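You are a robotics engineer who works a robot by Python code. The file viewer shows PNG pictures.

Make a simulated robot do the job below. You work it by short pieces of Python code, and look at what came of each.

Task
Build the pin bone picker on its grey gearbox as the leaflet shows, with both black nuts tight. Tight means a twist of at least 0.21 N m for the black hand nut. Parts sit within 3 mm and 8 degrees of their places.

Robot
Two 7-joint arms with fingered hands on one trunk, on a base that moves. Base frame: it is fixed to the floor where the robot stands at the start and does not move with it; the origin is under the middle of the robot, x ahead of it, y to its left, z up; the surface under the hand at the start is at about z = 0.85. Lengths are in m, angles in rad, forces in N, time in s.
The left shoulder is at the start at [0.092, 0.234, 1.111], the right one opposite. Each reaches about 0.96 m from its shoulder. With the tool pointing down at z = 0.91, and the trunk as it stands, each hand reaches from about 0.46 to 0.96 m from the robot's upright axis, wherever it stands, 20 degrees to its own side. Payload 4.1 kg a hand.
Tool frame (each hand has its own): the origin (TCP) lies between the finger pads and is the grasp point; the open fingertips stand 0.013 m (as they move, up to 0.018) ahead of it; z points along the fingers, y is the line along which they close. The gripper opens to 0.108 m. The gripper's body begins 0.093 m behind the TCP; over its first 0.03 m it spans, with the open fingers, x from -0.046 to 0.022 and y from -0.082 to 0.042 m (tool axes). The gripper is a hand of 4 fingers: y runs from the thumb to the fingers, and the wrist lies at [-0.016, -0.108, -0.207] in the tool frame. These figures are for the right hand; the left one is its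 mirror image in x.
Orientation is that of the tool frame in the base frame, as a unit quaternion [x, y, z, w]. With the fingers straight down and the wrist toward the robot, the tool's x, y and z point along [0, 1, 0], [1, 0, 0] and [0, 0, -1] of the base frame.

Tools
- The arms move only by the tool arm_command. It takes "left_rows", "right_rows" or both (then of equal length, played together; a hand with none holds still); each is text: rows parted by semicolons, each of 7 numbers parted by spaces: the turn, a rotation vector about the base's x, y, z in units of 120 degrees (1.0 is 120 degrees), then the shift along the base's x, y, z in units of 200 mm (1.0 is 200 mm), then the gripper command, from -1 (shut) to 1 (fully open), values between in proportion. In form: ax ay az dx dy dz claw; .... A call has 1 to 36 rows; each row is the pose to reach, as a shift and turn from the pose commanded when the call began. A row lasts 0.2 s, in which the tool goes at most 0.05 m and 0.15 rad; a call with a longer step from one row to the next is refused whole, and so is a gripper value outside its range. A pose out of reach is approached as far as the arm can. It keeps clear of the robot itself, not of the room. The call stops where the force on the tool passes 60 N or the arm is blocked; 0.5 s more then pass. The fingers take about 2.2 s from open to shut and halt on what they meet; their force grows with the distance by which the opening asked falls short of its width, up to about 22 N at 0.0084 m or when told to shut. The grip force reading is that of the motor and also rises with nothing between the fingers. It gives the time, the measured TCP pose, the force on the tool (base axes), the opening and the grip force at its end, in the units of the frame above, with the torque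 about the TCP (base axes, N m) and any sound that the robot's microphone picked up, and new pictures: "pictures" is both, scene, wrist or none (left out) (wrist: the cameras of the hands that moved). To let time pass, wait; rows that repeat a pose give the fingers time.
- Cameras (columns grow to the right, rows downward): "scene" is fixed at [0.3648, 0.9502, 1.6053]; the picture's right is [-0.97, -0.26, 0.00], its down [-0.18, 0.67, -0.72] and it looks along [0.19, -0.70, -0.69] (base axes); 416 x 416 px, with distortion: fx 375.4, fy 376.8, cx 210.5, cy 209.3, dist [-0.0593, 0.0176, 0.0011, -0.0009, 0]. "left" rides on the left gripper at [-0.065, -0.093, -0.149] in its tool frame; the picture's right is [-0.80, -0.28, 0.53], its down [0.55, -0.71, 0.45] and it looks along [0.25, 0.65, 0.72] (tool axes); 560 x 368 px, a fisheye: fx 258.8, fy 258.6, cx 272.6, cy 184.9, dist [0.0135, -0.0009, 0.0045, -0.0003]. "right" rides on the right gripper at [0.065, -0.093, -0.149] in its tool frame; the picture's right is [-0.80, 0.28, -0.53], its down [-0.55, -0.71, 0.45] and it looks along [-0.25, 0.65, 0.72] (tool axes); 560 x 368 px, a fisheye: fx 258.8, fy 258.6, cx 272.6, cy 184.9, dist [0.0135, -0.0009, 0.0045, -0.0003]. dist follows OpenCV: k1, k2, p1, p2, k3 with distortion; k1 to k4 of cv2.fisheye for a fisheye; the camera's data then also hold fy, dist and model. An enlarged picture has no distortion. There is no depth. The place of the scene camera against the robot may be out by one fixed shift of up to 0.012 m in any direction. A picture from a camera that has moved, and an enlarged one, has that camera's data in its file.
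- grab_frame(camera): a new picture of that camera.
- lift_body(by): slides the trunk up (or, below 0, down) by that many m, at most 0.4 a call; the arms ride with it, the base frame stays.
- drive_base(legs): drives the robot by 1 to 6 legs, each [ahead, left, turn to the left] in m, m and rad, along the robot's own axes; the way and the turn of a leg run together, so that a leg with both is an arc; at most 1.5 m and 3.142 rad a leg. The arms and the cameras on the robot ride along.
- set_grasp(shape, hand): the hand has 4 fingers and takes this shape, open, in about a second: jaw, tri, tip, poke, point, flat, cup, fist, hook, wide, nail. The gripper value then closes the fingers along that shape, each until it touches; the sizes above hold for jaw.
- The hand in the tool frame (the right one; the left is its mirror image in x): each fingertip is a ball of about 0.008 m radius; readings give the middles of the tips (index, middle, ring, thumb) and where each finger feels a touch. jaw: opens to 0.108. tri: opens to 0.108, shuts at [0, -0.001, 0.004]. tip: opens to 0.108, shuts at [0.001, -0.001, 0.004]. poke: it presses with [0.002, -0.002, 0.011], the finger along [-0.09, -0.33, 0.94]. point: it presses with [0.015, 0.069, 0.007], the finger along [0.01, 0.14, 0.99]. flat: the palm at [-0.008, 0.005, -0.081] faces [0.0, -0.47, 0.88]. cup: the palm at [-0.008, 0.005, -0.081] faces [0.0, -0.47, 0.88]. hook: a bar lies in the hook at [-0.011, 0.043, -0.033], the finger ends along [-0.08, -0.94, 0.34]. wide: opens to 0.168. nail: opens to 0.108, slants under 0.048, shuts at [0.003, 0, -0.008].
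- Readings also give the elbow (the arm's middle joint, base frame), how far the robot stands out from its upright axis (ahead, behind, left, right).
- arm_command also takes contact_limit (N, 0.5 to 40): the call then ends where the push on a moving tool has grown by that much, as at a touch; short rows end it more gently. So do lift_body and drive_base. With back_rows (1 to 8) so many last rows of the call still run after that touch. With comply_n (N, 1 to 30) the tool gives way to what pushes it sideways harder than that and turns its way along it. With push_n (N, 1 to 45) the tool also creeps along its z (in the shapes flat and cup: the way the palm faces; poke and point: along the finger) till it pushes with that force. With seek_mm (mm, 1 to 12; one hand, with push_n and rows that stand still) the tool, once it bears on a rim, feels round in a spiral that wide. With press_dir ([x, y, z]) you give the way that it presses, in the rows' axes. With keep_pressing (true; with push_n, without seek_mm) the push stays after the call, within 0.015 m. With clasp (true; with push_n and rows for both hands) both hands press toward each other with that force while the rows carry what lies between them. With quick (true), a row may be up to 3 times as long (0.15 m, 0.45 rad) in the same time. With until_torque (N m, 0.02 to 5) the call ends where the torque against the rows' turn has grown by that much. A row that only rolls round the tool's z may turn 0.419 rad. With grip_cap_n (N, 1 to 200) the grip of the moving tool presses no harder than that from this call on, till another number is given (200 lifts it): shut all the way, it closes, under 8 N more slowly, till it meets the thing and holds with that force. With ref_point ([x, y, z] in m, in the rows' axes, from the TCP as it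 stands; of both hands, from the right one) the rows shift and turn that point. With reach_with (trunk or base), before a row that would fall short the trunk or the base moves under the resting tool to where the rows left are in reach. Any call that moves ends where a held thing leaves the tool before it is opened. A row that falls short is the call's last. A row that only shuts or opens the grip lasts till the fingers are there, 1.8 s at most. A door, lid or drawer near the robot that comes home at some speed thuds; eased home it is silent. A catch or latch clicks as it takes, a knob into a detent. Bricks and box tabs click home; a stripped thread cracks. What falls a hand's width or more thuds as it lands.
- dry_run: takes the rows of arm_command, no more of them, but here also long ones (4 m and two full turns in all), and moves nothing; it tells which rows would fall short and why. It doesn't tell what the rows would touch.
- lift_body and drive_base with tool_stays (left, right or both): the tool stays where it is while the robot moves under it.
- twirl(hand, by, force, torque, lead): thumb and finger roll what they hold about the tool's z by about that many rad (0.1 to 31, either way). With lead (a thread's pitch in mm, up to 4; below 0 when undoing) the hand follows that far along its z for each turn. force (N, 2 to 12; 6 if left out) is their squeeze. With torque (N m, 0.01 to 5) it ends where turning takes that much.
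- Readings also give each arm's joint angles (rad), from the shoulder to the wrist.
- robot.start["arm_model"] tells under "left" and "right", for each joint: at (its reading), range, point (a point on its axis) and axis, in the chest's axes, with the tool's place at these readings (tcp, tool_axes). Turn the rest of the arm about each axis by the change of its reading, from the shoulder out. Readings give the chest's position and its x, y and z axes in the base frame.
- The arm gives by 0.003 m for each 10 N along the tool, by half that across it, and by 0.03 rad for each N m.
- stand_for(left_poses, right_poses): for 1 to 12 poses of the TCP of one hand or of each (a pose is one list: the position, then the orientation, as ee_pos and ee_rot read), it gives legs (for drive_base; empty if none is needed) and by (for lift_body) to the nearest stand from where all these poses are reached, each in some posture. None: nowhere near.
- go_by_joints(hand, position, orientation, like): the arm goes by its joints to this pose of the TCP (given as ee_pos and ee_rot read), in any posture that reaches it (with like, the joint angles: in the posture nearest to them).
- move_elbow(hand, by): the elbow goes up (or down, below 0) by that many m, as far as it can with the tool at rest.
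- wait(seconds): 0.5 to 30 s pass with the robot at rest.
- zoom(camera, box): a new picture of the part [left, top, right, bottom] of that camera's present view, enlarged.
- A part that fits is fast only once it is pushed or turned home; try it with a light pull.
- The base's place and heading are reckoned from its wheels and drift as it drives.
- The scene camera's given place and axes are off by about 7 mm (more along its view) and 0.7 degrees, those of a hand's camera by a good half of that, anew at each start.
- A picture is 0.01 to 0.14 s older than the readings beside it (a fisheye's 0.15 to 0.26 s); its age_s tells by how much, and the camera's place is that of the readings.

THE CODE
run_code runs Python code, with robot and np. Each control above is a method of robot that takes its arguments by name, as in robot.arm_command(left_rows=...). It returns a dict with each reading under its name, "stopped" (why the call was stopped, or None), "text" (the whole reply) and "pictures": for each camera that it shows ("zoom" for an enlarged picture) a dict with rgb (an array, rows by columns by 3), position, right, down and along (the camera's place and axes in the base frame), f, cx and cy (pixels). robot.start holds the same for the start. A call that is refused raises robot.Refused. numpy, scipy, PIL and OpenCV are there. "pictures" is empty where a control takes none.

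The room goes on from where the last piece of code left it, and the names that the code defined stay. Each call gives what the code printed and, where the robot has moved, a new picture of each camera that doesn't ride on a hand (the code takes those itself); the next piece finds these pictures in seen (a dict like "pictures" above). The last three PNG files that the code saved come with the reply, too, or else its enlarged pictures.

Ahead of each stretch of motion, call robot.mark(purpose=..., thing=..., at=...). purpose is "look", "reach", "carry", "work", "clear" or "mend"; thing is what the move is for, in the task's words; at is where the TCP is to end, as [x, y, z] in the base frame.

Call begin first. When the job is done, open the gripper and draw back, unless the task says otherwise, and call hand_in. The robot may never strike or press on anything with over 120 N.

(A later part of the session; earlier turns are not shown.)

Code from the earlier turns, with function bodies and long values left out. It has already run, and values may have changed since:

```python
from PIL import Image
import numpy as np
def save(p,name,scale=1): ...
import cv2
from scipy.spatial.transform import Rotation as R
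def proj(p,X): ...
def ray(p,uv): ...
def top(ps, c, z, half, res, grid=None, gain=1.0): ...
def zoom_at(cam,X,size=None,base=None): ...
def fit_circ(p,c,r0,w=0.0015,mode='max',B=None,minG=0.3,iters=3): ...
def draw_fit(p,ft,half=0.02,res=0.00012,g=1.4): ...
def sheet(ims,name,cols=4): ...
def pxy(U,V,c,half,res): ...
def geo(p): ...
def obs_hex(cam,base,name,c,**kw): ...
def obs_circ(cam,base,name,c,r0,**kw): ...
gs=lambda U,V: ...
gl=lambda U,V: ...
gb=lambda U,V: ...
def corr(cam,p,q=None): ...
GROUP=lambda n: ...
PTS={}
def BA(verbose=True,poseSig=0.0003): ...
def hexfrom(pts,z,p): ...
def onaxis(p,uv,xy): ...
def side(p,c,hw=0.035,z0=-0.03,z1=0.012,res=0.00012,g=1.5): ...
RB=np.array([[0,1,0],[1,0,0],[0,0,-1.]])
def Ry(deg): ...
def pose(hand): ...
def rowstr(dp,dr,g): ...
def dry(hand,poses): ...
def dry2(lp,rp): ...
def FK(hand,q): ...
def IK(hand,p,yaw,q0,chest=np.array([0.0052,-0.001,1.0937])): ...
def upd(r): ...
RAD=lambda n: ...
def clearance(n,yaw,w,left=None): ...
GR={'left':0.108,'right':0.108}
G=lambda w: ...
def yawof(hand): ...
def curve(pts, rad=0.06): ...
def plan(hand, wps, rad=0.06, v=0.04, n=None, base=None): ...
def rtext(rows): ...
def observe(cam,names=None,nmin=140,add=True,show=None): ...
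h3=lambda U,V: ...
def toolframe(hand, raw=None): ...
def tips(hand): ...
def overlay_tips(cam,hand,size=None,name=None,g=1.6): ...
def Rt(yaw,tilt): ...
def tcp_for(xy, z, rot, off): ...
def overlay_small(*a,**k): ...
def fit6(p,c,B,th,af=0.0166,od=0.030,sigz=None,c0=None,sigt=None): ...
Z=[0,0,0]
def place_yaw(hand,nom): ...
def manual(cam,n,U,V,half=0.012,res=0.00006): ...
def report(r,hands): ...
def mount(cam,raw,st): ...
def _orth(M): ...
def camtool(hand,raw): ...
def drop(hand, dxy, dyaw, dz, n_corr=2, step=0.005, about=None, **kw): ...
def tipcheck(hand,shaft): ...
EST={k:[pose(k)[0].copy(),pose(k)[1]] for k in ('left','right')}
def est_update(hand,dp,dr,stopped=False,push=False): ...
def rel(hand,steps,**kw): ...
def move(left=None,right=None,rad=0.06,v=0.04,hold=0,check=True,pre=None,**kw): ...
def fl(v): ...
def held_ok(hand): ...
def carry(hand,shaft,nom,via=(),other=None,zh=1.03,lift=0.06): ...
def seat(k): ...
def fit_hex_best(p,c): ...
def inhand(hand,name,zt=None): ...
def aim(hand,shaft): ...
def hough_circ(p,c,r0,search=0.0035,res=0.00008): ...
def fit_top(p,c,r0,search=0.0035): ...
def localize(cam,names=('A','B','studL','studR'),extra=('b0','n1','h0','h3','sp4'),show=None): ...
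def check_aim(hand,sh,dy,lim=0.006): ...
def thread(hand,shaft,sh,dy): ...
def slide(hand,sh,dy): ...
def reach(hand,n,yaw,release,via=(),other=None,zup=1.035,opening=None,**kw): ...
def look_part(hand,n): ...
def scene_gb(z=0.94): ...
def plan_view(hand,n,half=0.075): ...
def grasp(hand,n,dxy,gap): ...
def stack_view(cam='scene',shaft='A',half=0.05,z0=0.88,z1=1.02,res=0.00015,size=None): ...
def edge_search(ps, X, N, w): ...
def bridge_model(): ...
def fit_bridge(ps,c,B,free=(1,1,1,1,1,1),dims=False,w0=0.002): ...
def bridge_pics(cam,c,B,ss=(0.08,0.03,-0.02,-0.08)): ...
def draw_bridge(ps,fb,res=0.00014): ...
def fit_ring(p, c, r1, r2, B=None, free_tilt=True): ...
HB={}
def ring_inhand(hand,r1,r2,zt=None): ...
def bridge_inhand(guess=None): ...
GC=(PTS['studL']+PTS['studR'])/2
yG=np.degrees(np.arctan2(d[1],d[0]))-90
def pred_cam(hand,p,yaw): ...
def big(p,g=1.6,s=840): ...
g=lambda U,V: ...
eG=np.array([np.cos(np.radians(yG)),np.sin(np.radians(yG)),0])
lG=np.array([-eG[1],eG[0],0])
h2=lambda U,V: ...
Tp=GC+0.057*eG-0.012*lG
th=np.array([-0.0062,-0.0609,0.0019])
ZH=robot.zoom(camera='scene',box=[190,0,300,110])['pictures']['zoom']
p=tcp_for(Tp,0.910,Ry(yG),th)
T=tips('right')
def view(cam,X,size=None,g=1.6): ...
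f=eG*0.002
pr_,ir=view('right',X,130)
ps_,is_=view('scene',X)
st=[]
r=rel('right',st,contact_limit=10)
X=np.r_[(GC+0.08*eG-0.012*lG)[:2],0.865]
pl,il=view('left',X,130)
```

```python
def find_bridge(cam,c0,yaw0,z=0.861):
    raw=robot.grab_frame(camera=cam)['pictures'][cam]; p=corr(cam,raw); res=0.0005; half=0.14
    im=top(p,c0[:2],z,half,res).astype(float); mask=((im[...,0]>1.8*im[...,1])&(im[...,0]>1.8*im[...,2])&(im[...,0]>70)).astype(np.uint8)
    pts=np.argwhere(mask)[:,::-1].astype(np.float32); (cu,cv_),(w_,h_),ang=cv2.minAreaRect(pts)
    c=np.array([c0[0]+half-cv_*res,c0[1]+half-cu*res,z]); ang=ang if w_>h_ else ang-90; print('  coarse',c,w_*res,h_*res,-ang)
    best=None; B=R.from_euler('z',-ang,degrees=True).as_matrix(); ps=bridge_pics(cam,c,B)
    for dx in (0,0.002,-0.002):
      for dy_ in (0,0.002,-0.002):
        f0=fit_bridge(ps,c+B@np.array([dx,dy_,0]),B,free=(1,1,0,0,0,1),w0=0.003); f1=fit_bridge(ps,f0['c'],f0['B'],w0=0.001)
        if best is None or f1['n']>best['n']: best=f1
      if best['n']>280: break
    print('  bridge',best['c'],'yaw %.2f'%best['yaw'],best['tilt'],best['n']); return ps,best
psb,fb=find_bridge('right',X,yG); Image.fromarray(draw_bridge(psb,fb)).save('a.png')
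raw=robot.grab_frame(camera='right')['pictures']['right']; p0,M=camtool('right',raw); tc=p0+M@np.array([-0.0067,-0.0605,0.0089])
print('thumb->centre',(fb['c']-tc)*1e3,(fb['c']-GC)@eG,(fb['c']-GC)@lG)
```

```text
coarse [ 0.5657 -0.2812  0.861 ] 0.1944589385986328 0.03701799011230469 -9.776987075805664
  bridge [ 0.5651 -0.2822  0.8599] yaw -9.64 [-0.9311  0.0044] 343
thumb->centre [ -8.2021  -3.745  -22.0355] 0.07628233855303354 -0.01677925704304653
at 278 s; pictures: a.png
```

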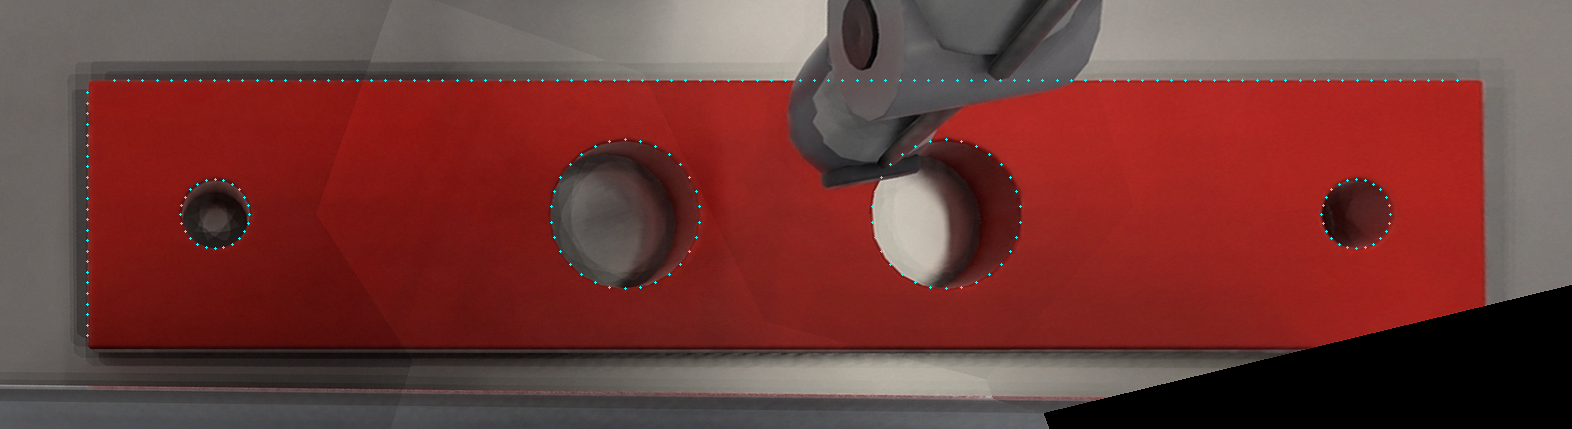

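```python
f=-0.005*lG-0.001*eG
r=rel('right',[(f*min(1,k/2)+[0,0,-0.0042*k],None,None) for k in range(1,7)],contact_limit=3); print(r.get('right_touch'))
r=rel('right',[(Z,None,None)]+[(eG*s,None,None) for s in (0.003,0.010,0.02,0.031,0.042,0.052,0.059,0.062)],push_n=4); print(r.get('right_touch'))
psb,fb=find_bridge('right',fb['c']+0.06*eG,yG); Image.fromarray(draw_bridge(psb,fb)).save('a.png'); print((fb['c']-GC)@eG,(fb['c']-GC)@lG)
```

```text
STOPPED stopped in row 6 (right hand): the force on the tool changed by as much as was asked; the commanded pose now lies on the row's line, as far along as the tool got
   ["stopped in row 6 (right hand): the force on the tool changed by as much as was asked; the commanded pose now lies on the row's line, as far along as the tool got"]
right t 279.5 pos [0.6311, -0.2873, 0.8691] yaw -9.8 tilt [-0.09 -0.07] F [0.2, 0.4, 1.1] M [0.04, 0.11, -0.07] w 0.1061 gf 0.1
[None, None, None, [-0.0068, -0.0609, 0.0096]]
right t 281.8 pos [0.6924, -0.2982, 0.8614] yaw -9.8 tilt [ 0.07 -0.09] F [-0.4, 0.1, 0.2] M [0.0, -0.01, 0.01] w 0.1049 gf 0.1
None
  coarse [ 0.5905 -0.2111  0.861 ] 0.0298914794921875 0.07053013610839844 19.462562561035156
  bridge [ 0.5936 -0.2113  0.8617] yaw 20.88 [ 0.9778 -0.3576] 63
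0.09179730983141063 0.05801665497511693
at 282 s; pictures: scene, a.png
```

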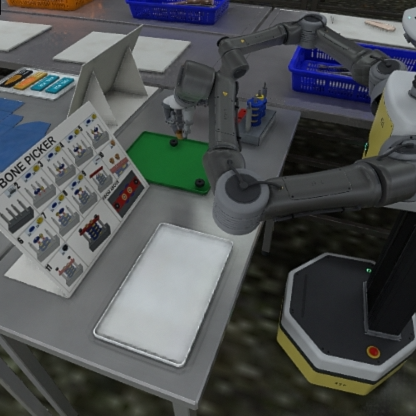

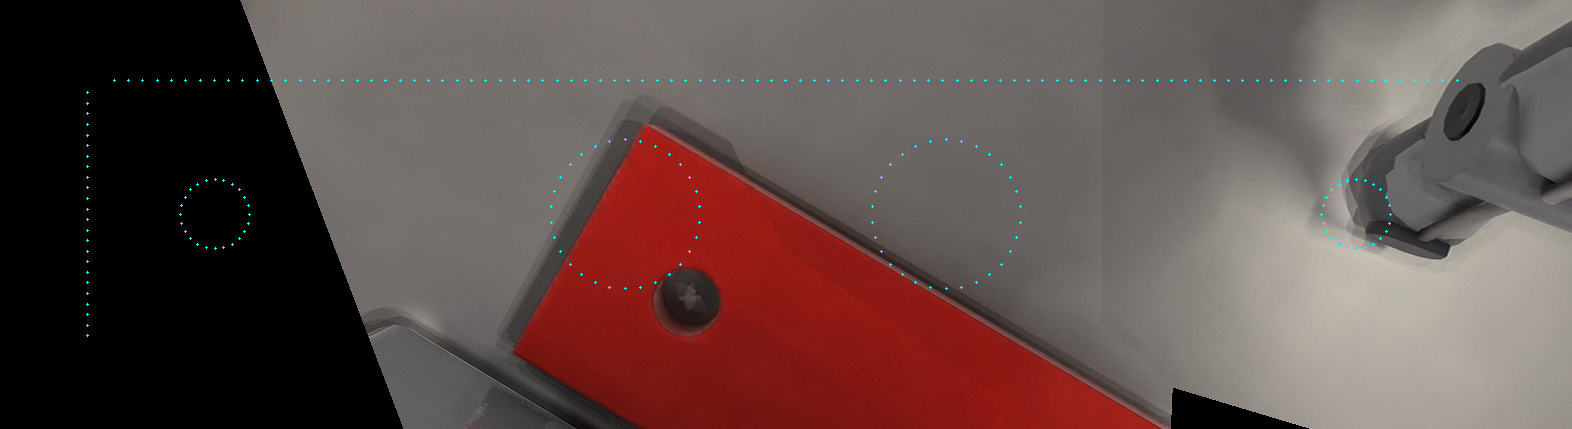

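```python
c0=np.array([0.566,-0.282,0.861]); B=R.from_euler('z',-9.7,degrees=True).as_matrix()
psb=bridge_pics('left',c0,B,ss=(0.06,-0.04))+bridge_pics('right',c0,B,ss=(0.08,))
for cam,ps in (('left',psb[:2]),('right',psb[2:])):
    if not ps: continue
    f0=max((fit_bridge(ps,c0+dx*eG,B,free=(1,1,0,0,0,1),w0=0.003) for dx in (0,0.003,0.006)),key=lambda f:f['n']); print(cam,f0)
    Image.fromarray(draw_bridge(ps,f0)).save(cam+'.png')
```

```text
left {'c': array([ 0.5651, -0.2835,  0.861 ]), 'B': array([[ 0.9857,  0.1685,  0.    ],
       [-0.1685,  0.9857,  0.    ],
       [ 0.    ,  0.    ,  1.    ]]), 'n': 385, 'yaw': np.float64(-9.703195228017501), 'tilt': array([0., 0.])}
right {'c': array([ 0.5637, -0.2814,  0.861 ]), 'B': array([[ 0.9861,  0.1664,  0.    ],
       [-0.1664,  0.9861,  0.    ],
       [ 0.    ,  0.    ,  1.    ]]), 'n': 171, 'yaw': np.float64(-9.57643987843945), 'tilt': array([0., 0.])}
at 282 s; pictures: left.png, right.png
```

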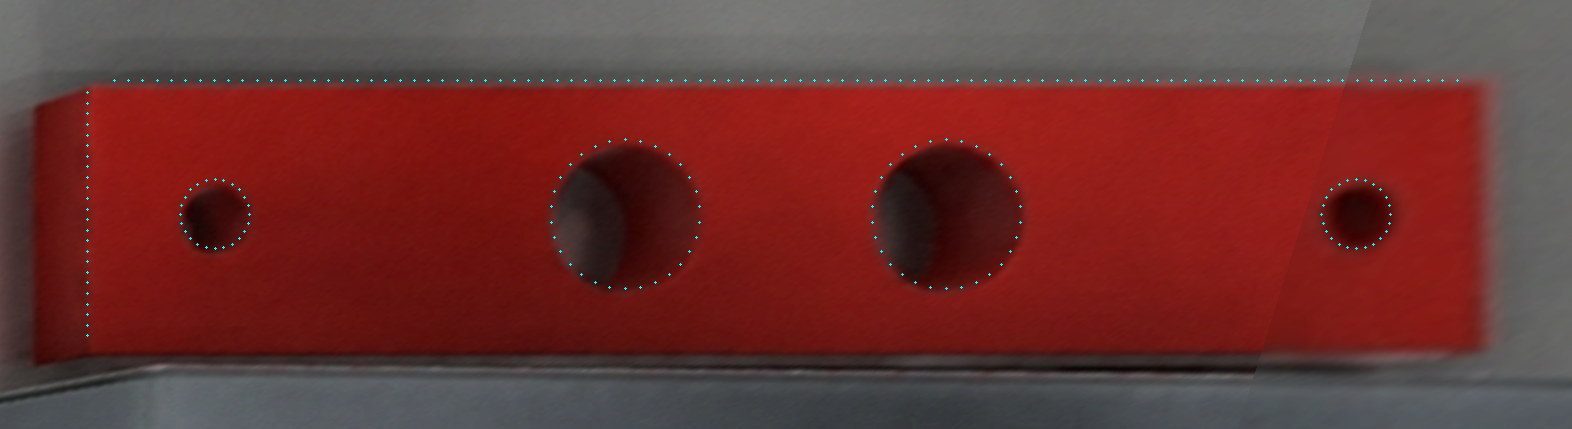

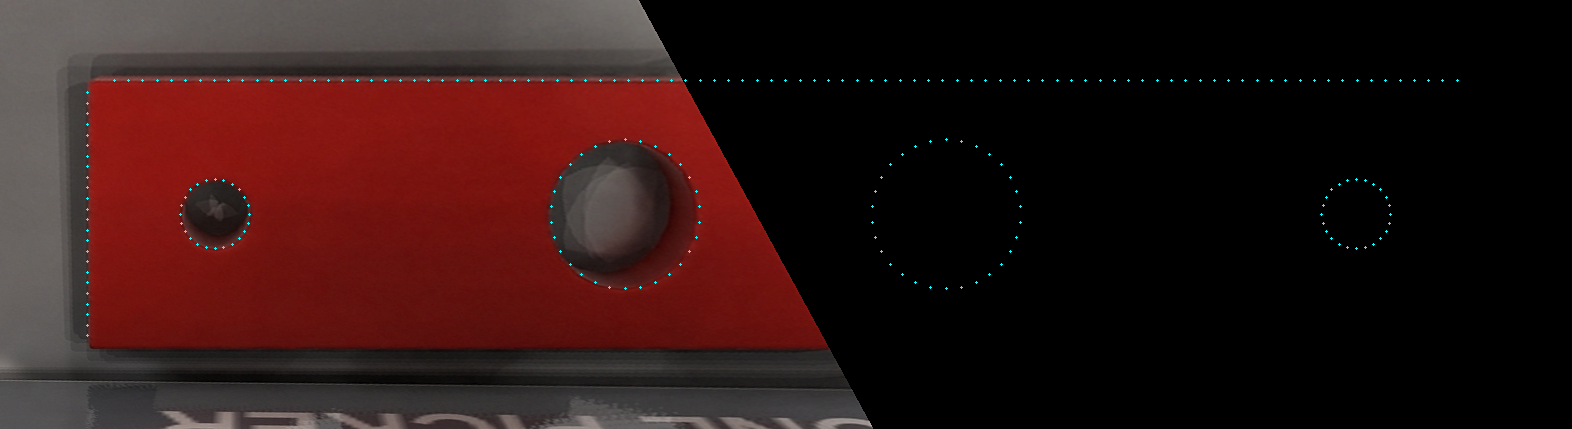

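```python
c0=np.array([0.5645,-0.2825,0.861]); B=R.from_euler('z',-9.65,degrees=True).as_matrix(); H1=c0+0.02245*B[:,1]+0.002*B[:,0]
thc=np.array([-0.0068,-0.0607,0.009]); p=tcp_for(H1,0.879,Ry(-9.8),thc); r0=pose('right')[0]; EST['right']=[r0.copy(),pose('right')[1]]
r=move(right=[(r0+[-0.004,0,0.024],-9.8,None),(p+[0.008,0,0.006],-9.8,None),(p,-9.8,None)],rad=0.012,v=0.022)
raw=robot.grab_frame(camera='right')['pictures']['right']; p0,M=camtool('right',raw); psb=bridge_pics('right',c0,B)
f0=fit_bridge(psb,c0,B,free=(1,1,0,0,0,1),w0=0.003); fb=fit_bridge(psb,f0['c'],f0['B'],w0=0.001); e=fb['c']+0.02245*fb['B'][:,1]+0.002*fb['B'][:,0]-(p0+M@thc); print(fb['n'],e*1e3)
r=rel('right',[(np.r_[e[:2]*0.8*min(1,k/2),(e[2]-0.0045)*k/5],None,None) for k in range(1,6)],contact_limit=3); print(r.get('right_touch'))
pr_,ir=view('right',H1,110); pl,il=view('left',H1); sheet([ir,il],'a.png',2)
```

```text
right t 283.7 pos [0.6313, -0.2639, 0.8765] yaw -9.8 tilt [ 0.24 -0.1 ] F [1.5, 0.4, -0.1] M [-0.01, 0.0, -0.01] w 0.1049 gf 0.1
   err mm [ 0.1  0.4 -2.5] rows 7
340 [-2.0918 -1.0663 -7.9407]
right t 285.2 pos [0.63, -0.2654, 0.8645] yaw -9.8 tilt [ 0.07 -0.09] F [-0.4, -0.1, 0.2] M [0.01, 0.05, 0.01] w 0.1049 gf 0.0
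None
at 285 s; pictures: scene, a.png
```

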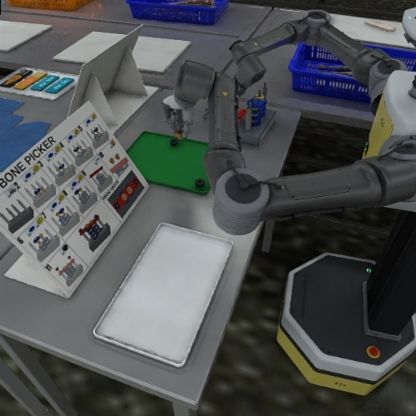

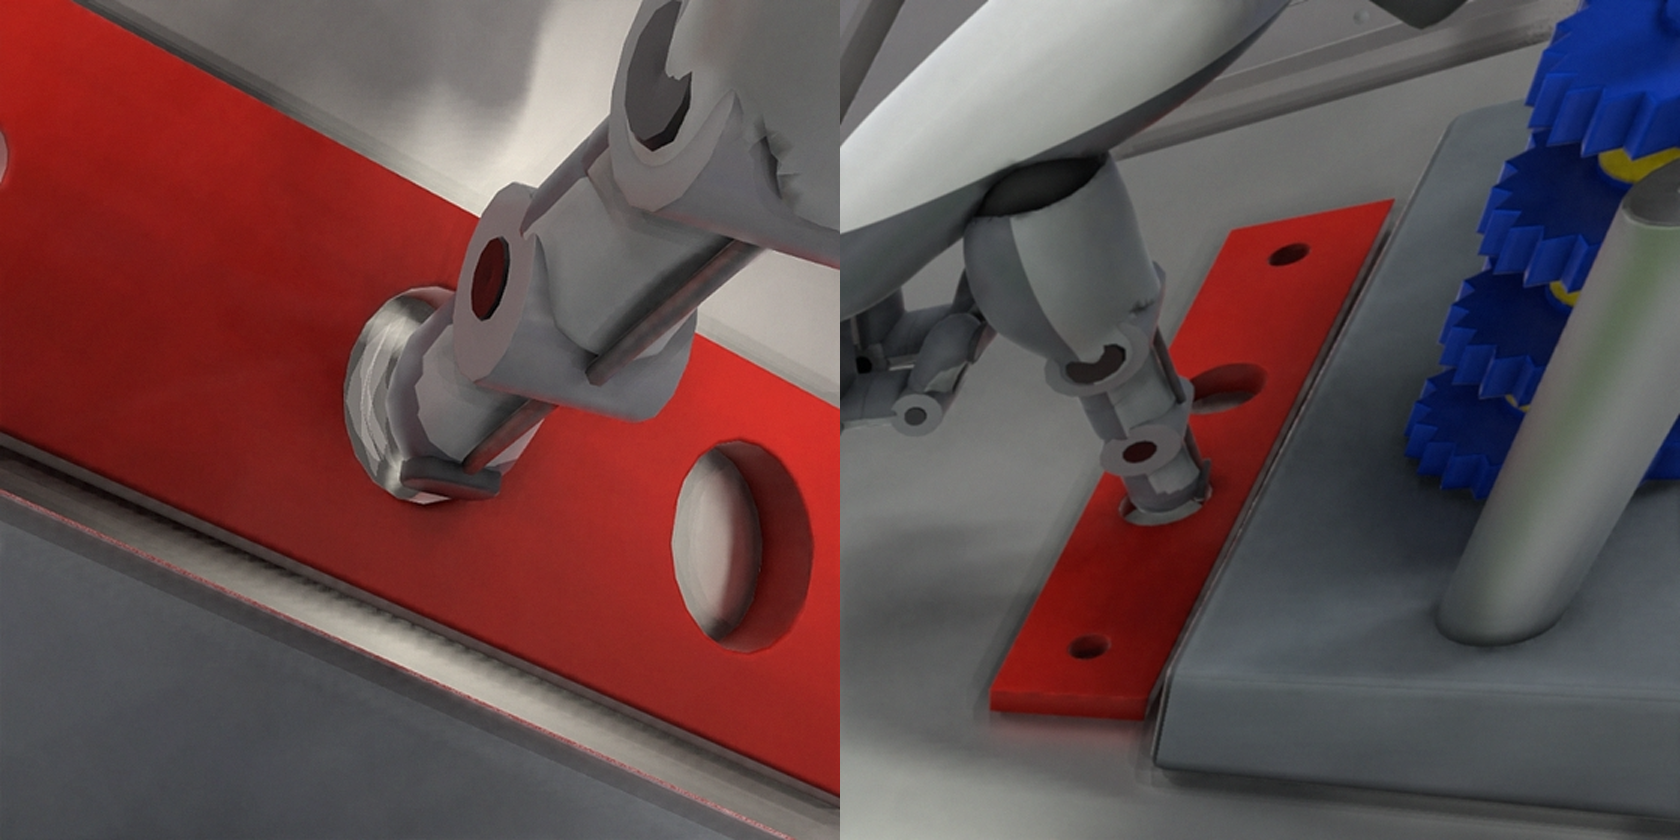

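```python
p0,r0=pose('right'); ref=r0.apply(thc); dirn=R.from_euler('z',-24,degrees=True).apply([1,0,0])
st=[(dirn*0.064*f,[0,0,np.radians(-18)*f],None) for f in (0.05,0.15,0.29,0.43,0.57,0.71,0.85,0.95,1.0)]
r=rel('right',st,contact_limit=8,ref_point=fl(ref)); print(r.get('right_touch')); EST['right']=[pose('right')[0],pose('right')[1]]
psb,fb=find_bridge('right',c0+0.05*dirn,yG); Image.fromarray(draw_bridge(psb,fb)).save('a.png'); print((fb['c']-GC)@eG,(fb['c']-GC)@lG)
save(robot.grab_frame(camera='left')['pictures']['left'],'b.png',2)
```

```text
right t 288.7 pos [0.6827, -0.3098, 0.8666] yaw -27.9 tilt [-0.43  0.27] F [-1.9, 0.1, 2.1] M [0.05, 0.1, -0.01] w 0.1049 gf 0.1
[None, None, None, [-0.0099, -0.059, 0.0069]]
  coarse [ 0.6099 -0.3005  0.861 ] 0.1950543212890625 0.03878110504150391 -34.88017654418945
  bridge [ 0.6096 -0.3014  0.8605] yaw -34.88 [-0.6891  0.522 ] 286
0.12343684386973688 -0.027807762384780554
at 289 s; pictures: scene, a.png, b.png
```

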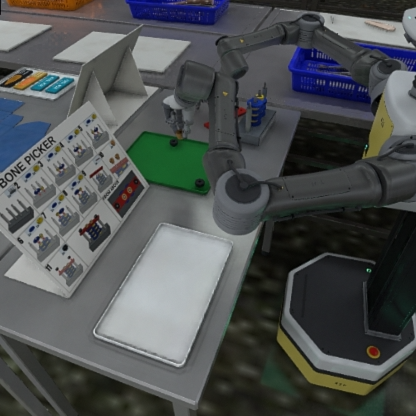

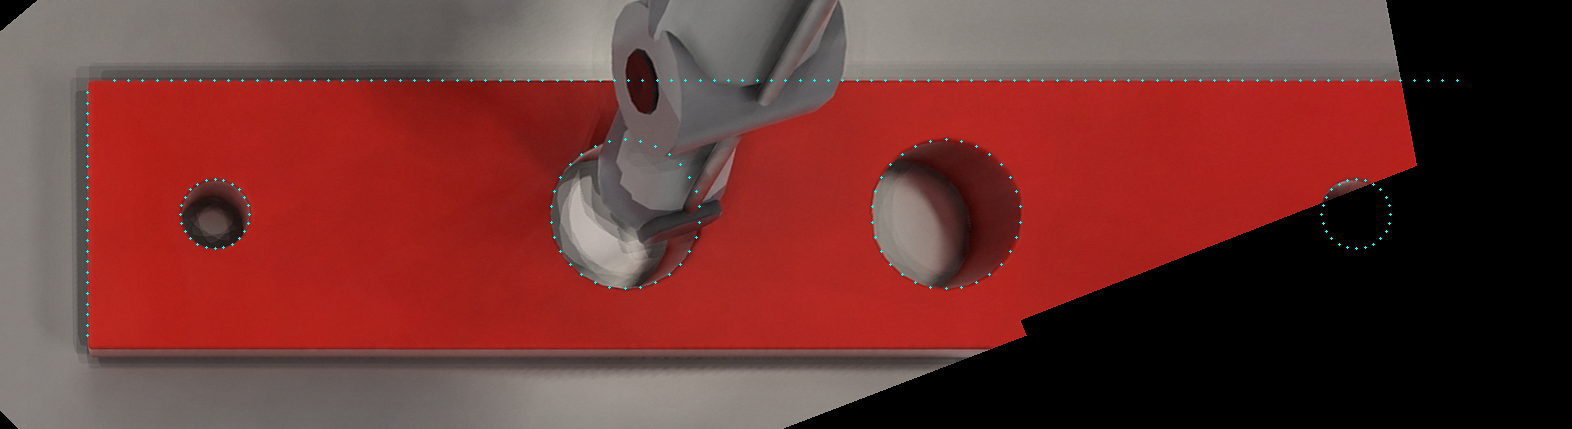

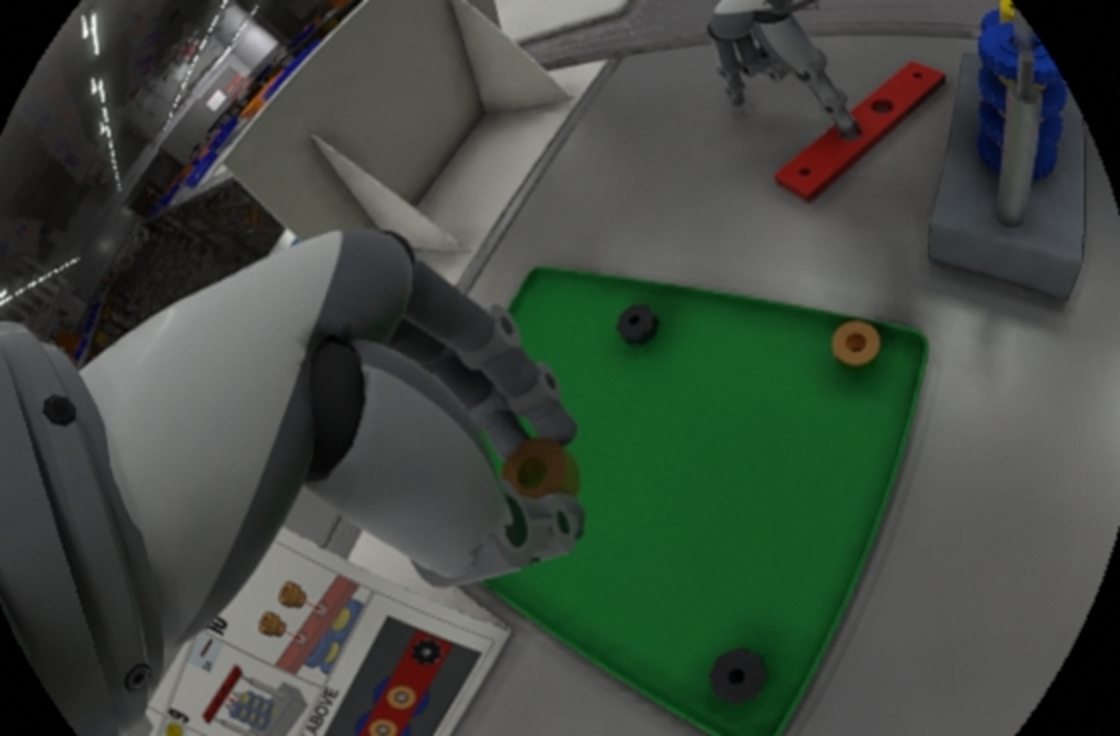

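```python
zh=corr('scene',ZH); P0=np.array([0.6211,-0.2834,1.0255]); M0=Ry(-8.8).as_matrix()
for U,V,xt in ((490,290,-0.016),(580,240,-0.016),(638,150,-0.016),(420,355,-0.016),(430,352,0.065),(488,300,0.065),(350,400,0),(362,500,0)):
    d_=M0.T@ray(zh,h2(U,V)); c_=M0.T@(zh['position']-P0); X=c_+d_*(xt-c_[0])/d_[0]; print(U,V,(X*1e3).round(0))
Pg=np.array([0.6096,-0.3014,0.862]); Mg=Ry(-34.9).as_matrix()
for n in ('studL','A','B','studR'): print(n,(Mg.T@(PTS[n]-Pg)*1e3).round(0))
```

```text
490 290 [ -16.  -98. -146.]
580 240 [ -16. -135. -172.]
638 150 [ -16. -155. -209.]
420 355 [ -16.  -68. -115.]
430 352 [  65.  -98. -148.]
488 300 [  65. -121. -171.]
350 400 [  0. -42. -97.]
362 500 [  0. -50. -54.]
studL [  46. -157. -141.]
A [  -6. -133. -136.]
B [ -47. -114. -136.]
studR [ -99.  -90. -141.]
at 289 s; pictures: none, as the robot has not moved
```

```python
BC2=np.array([0.6096,-0.3014,0.861]); yB=-34.9; r0=EST['right'][0]
p=tcp_for(BC2,0.879,Ry(yB),np.array([0.0,0,0]))
robot.mark(purpose='mend',thing='red bridge',at=fl(np.r_[p[:2],0.862]))
r=move(right=[(r0+[-0.002,0.001,0.024],yawof('right'),None),(p+[0.01,-0.002,0.011],yB,0.052),(p,yB,0.048)],rad=0.01,v=0.022,hold=1)
print(r['right_fingertips'])
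psb,fb=bridge_inhand((BC2,R.from_euler('z',yB,degrees=True).as_matrix()))
X=np.r_[BC2[:2],0.875]; pl,il=view('left',X,60,2.0); pr_,ir=view('right',X,130); sheet([il,ir],'a.png',2)
```

```text
right t 291.2 pos [0.6094, -0.3021, 0.8773] yaw -34.8 tilt [ 0.21 -0.41] F [-0.6, -0.6, 0.7] M [0.02, -0.01, 0.0] w 0.0489 gf 0.1
   err mm [-0.2 -0.7 -1.7] rows 9
[[0.0011, 0.0311, -0.0084], [-0.0099, -0.004, -0.0514], [-0.0269, -0.0069, -0.0597], [-0.0017, -0.0326, -0.008]]
 bridge in tool [-0.01  1.04 16.77] yaw -34.96 rel -0.16 tilt [-0.17  0.12] 298
at 291 s; pictures: scene, a.png
```

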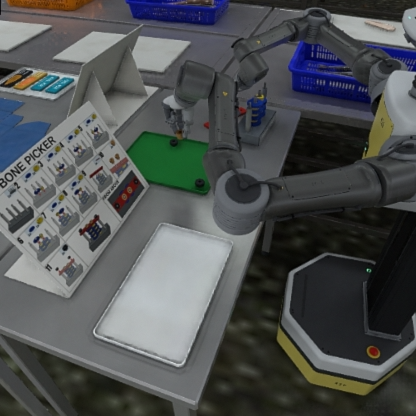

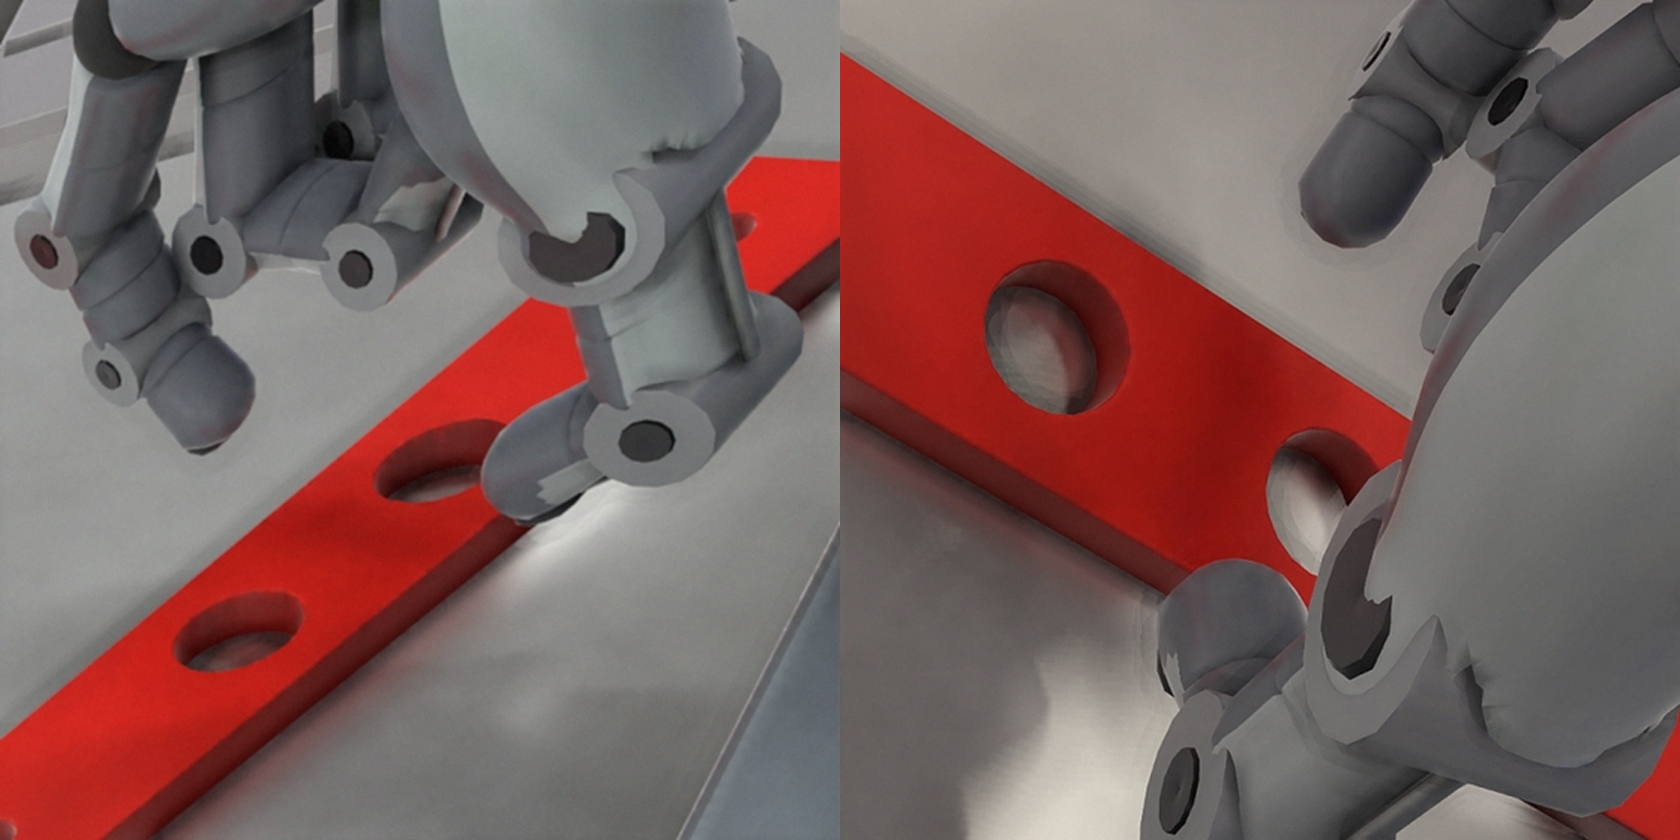

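```python
r=rel('right',[([0,0,0.006],None,None),([0,0,0.013],None,0.06)])
r=upd(robot.set_grasp(shape='tri',hand='right')); GR['right']=0.108
X=np.array([0.672,-0.113,0.864]); ims=[]
for cam in ('left','right'):
    base=corr(cam,robot.grab_frame(camera=cam)['pictures'][cam]); print(cam,base['position'],proj(base,X))
    p=corr(cam,zoom_at(cam,X,size=140,base=base)); ims.append(top(p,(0.672,-0.11),0.864,(0.09,0.05),0.0002,0.01,1.5))
sheet(ims,'a.png',2)
```

```text
right t 292.1 pos [0.612, -0.3026, 0.8904] yaw -34.8 tilt [ 0.21 -0.41] F [-0.4, 0.0, 0.4] M [-0.01, -0.02, 0.03] w 0.058 gf 0.1
left [0.5569 0.065  1.1468] [375.5673 149.3526]
right [ 0.5716 -0.187   1.0439] [ 17.0211 168.2654]
at 293 s; pictures: scene, a.png
```

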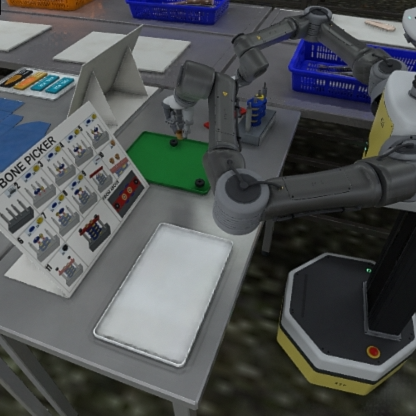

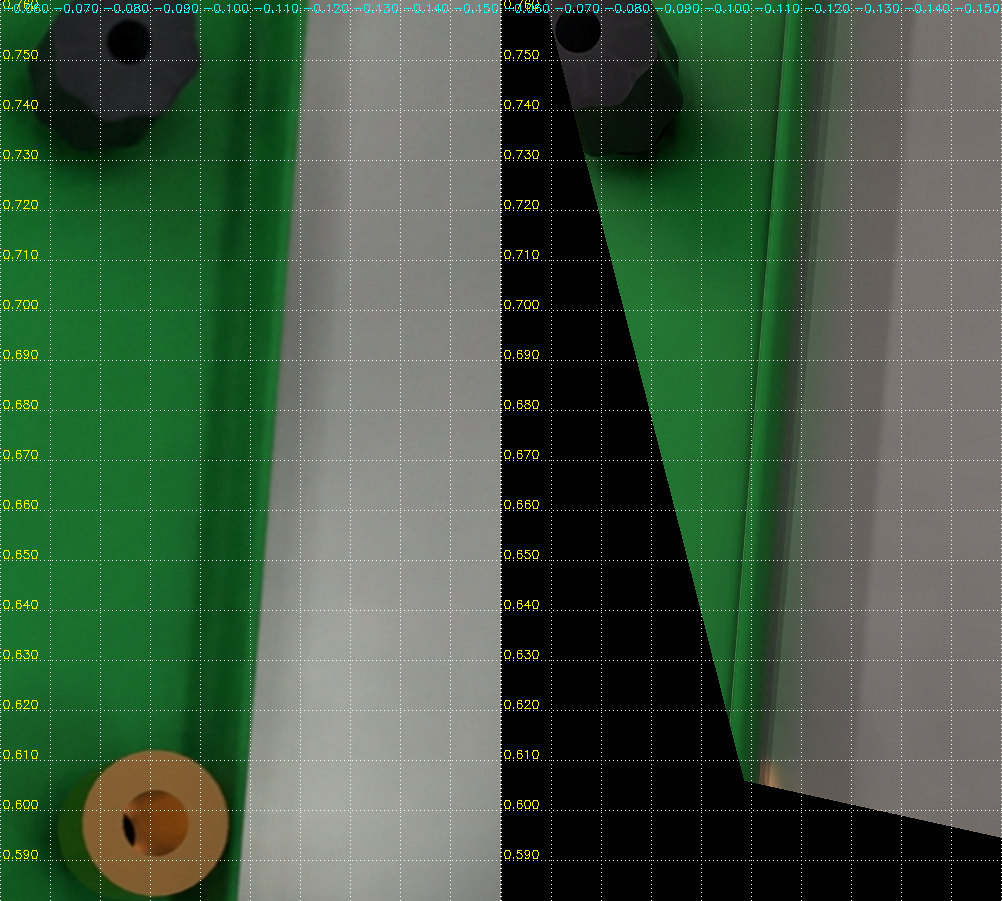

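```python
p=tcp_for(BC2,0.874,Ry(yB),np.array([-0.001,0.0,0]))
r=move(right=[(p+[0,0,0.006],yB,0.052),(p,yB,0.050)],rad=0.003,v=0.01)
psb,fb=bridge_inhand((BC2,R.from_euler('z',yB,degrees=True).as_matrix()))
e=HB['c']-[-0.001,-0.001,0]; d=np.r_[(HB['M']@np.r_[e[:2],0])[:2],0]*0.7; dz=-(e[2]-0.003-0.001); D=d+[0,0,dz]
r=rel('right',[(d+[0,0,dz*0.3],None,None),(d+[0,0,dz*0.8],None,None),(D,None,None),(D,None,None),(D,None,None),(D,None,0.02),(D,None,0.02)],push_n=4,grip_cap_n=6)
print(r.get('right_touch'),r['right_fingertips'])
psb,fb=bridge_inhand((BC2,R.from_euler('z',yB,degrees=True).as_matrix()))
pl,il=view('left',np.r_[BC2[:2],0.875],60,2.0); sheet([il],'a.png',1)
```

```text
right t 295.1 pos [0.6103, -0.2994, 0.8742] yaw -34.8 tilt [ 0.21 -0.41] F [-0.4, -0.1, -0.3] M [0.03, -0.02, -0.01] w 0.0486 gf 0.1
   err mm [0.1 1.2 0.2] rows 8
 bridge in tool [-1.88  1.16 15.26] yaw -34.91 rel -0.15 tilt [-0.12  0.06] 305
right t 297.0 pos [0.612, -0.3019, 0.863] yaw -35.1 tilt [ 0.11 -0.2 ] F [-1.2, 0.3, 2.1] M [0.09, 0.05, 0.02] w 0.0363 gf 6.0
[[0.0092, 0.0192, 0.0051], [-0.0099, 0.0168, 0.0037], None, [0.0, -0.0263, 0.0087]] [[0.0095, 0.0254, 0.0038], [-0.0103, 0.025, 0.0039], [-0.0276, -0.0085, -0.0619], [-0.0015, -0.0273, 0.0033]]
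 bridge in tool [-1.56 -1.94  2.88] yaw -35.72 rel -0.48 tilt [0.52 0.99] 221
at 297 s; pictures: scene, a.png
```

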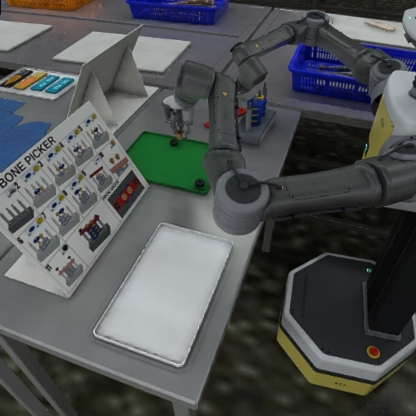

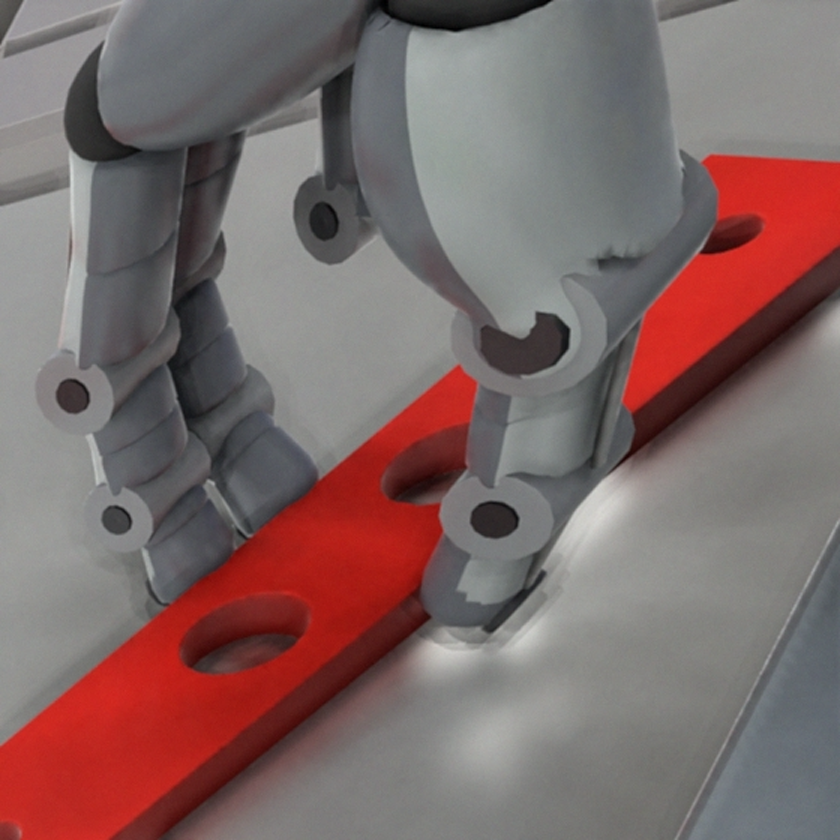

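```python
def Rb(yaw,roll): return R.from_euler('z',yaw,degrees=True)*R.from_euler('x',roll,degrees=True)*R.from_matrix(RB)
r0=EST['right'][0]; pT=np.array([0.6705,-0.156,r0[2]+0.016]); mid=r0+(pT-r0)*0.4; mid[2]=pT[2]
robot.mark(purpose='mend',thing='red bridge',at=fl(pT-[0,0,0.006]))
r=move(right=[(r0+[0,0,0.009],Rb(-35.1,0),None),(mid,Rb(-23,4),None),(pT,Rb(-4.4,5.5),None),(pT-[0,0,0.004],Rb(-4.4,5.6),None)],rad=[0.006,0.03,0.003],v=0.016)
print(r.get('right_touch'))
psb,fb=bridge_inhand(); Image.fromarray(draw_bridge(psb,fb)).save('a.png'); print(fb['c'])
pl,il=view('left',fb['c'],150,1.6); sheet([il],'b.png',1)
```

```text
right t 300.1 pos [0.6707, -0.1543, 0.8732] yaw -4.6 tilt [0.88 5.64] F [0.5, -0.8, -2.1] M [-0.01, 0.01, 0.0] w 0.0349 gf 6.4
   err mm [ 0.2  1.7 -1.4] rows 13
[[0.0103, 0.0184, 0.0041], [-0.0095, 0.0181, 0.0044], None, [-0.0017, -0.0202, 0.0028]]
 bridge in tool [-1.33 -1.79  2.06] yaw -4.88 rel -0.18 tilt [ 0.56 -5.64] 230
[ 0.6683 -0.1545  0.871 ]
at 300 s; pictures: scene, a.png, b.png
```

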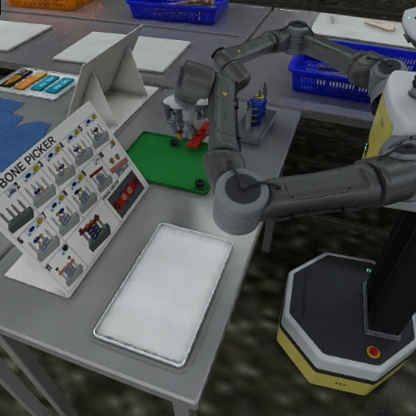

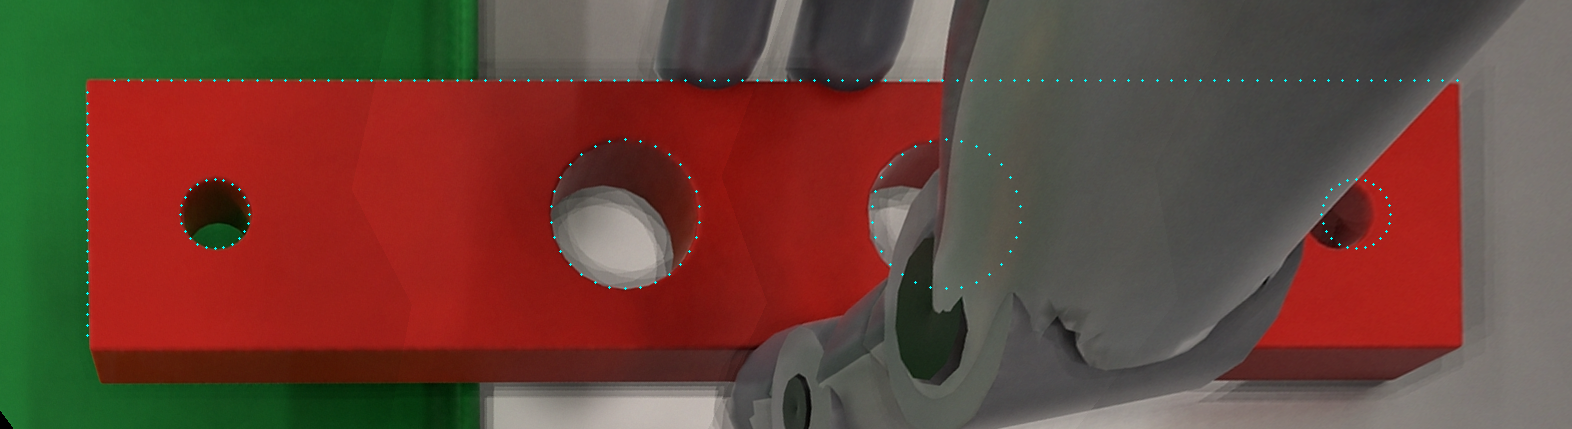

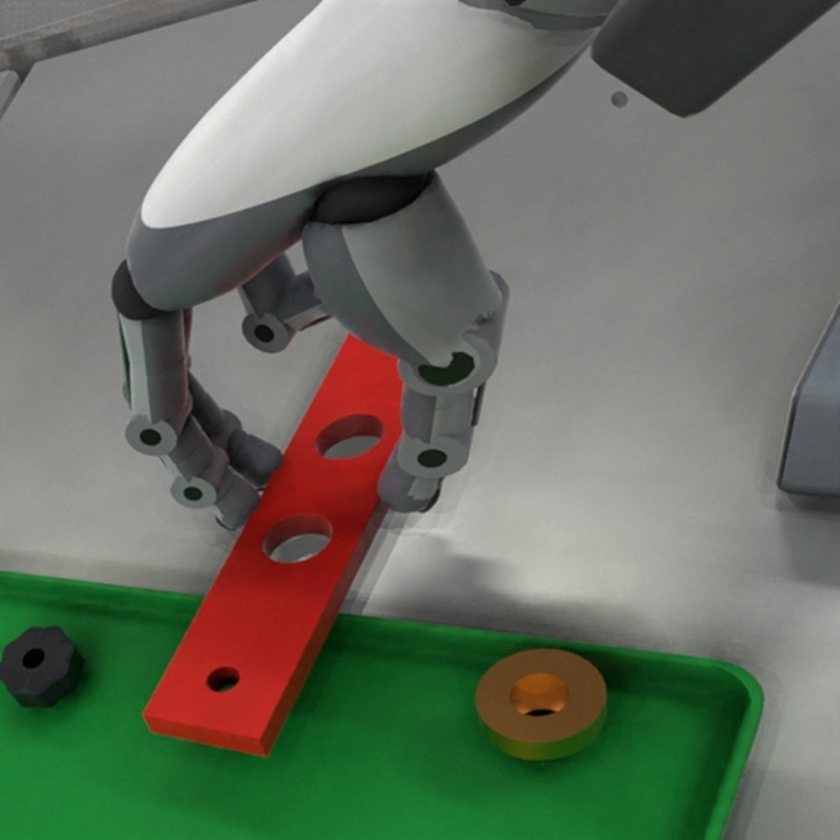

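```python
def bridge_inhand(guess=None,good=285):
    raw=robot.grab_frame(camera='right')['pictures']['right']; p0,M=camtool('right',raw)
    c,B=guess if guess else (p0+M@HB['c'],M@HB['B'])
    ps=bridge_pics('right',c,B); best=None
    for pitch,dz,roll in [(0,0,0)]+[(a,b,0) for a in (0,1.2,-1.2,2.4,-2.4) for b in (0,0.0015,-0.0015) if a or b]+[(0,0,3),(0,0,-3)]:
        Bg=B@R.from_euler('xy',[pitch,roll],degrees=True).as_matrix()
        f0=fit_bridge(ps,c-[0,0,dz],Bg,free=(1,1,0,0,0,1),w0=0.003); f1=fit_bridge(ps,f0['c'],f0['B'],w0=0.001)
        if best is None or f1['n']>best['n']: best=f1
        if best['n']>good: break
    fb=best; HB.update(c=M.T@(fb['c']-p0),B=M.T@fb['B'],fb=fb,p0=p0,M=M)
    print(' bridge in tool',(HB['c']*1e3).round(2),'yaw %.2f'%fb['yaw'],'rel %.2f'%(fb['yaw']-np.degrees(np.arctan2(M[1,1],M[0,1]))),'tilt',fb['tilt'].round(2),fb['n'],fb['c'])
    return ps,fb
psb,fb=bridge_inhand()
r=rel('right',[([0,0,-0.0008],None,None),([0,0,-0.0015],None,None),([0,0,-0.0015],None,0.048)],grip_cap_n=200); print(r.get('right_touch'))
psb,fb=bridge_inhand(); Image.fromarray(draw_bridge(psb,fb)).save('a.png')
```

```text
bridge in tool [-1.48 -1.08  3.22] yaw -4.13 rel 0.57 tilt [ 0.2  -6.81] 305 [ 0.6691 -0.1546  0.8698]
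right t 302.2 pos [0.6697, -0.1549, 0.8728] yaw -4.7 tilt [0.96 5.71] F [0.6, -1.0, 0.0] M [0.0, -0.03, -0.03] w 0.0476 gf 0.1
None
 bridge in tool [-1.38 -1.44  2.48] yaw -4.32 rel 0.42 tilt [-0.79 -5.8 ] 314 [ 0.6691 -0.1563  0.8705]
at 302 s; pictures: scene, a.png
```

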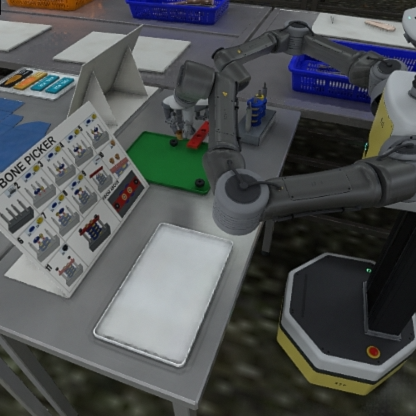

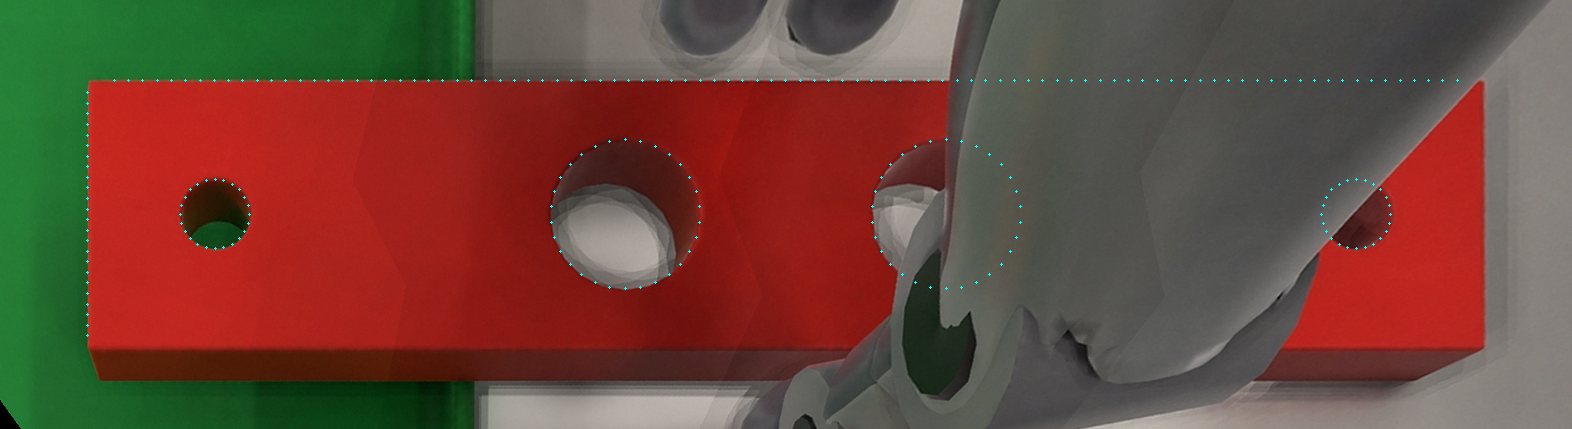

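```python
D=HB['M']@np.array([-0.0003,-0.001,0.0042])
r=rel('right',[(D*0.6,None,None),(D,None,None),(D,None,0.040),(D,None,0.034),(D,None,0.029),(D,None,0.029)]); print(r.get('right_touch'),r['right_fingertips'])
psb,fb=bridge_inhand((fb['c'],fb['B'])); Image.fromarray(draw_bridge(psb,fb)).save('a.png')
```

```text
right t 304.8 pos [0.6709, -0.1556, 0.8683] yaw -4.6 tilt [0.88 5.64] F [0.3, -0.2, -0.4] M [-0.03, 0.02, 0.05] w 0.0342 gf 15.5
[[0.0085, 0.0195, 0.0045], [-0.0096, 0.0205, 0.0033], None, [-0.0009, -0.0181, 0.0034]] [[0.0083, 0.0255, 0.0036], [-0.009, 0.0252, 0.0037], [-0.0272, -0.0071, -0.0682], [-0.0002, -0.0247, 0.0019]]
 bridge in tool [-0.67  0.69 -1.34] yaw -4.55 rel 0.13 tilt [-0.74 -5.74] 301 [ 0.6711 -0.1559  0.8706]
at 305 s; pictures: scene, a.png
```

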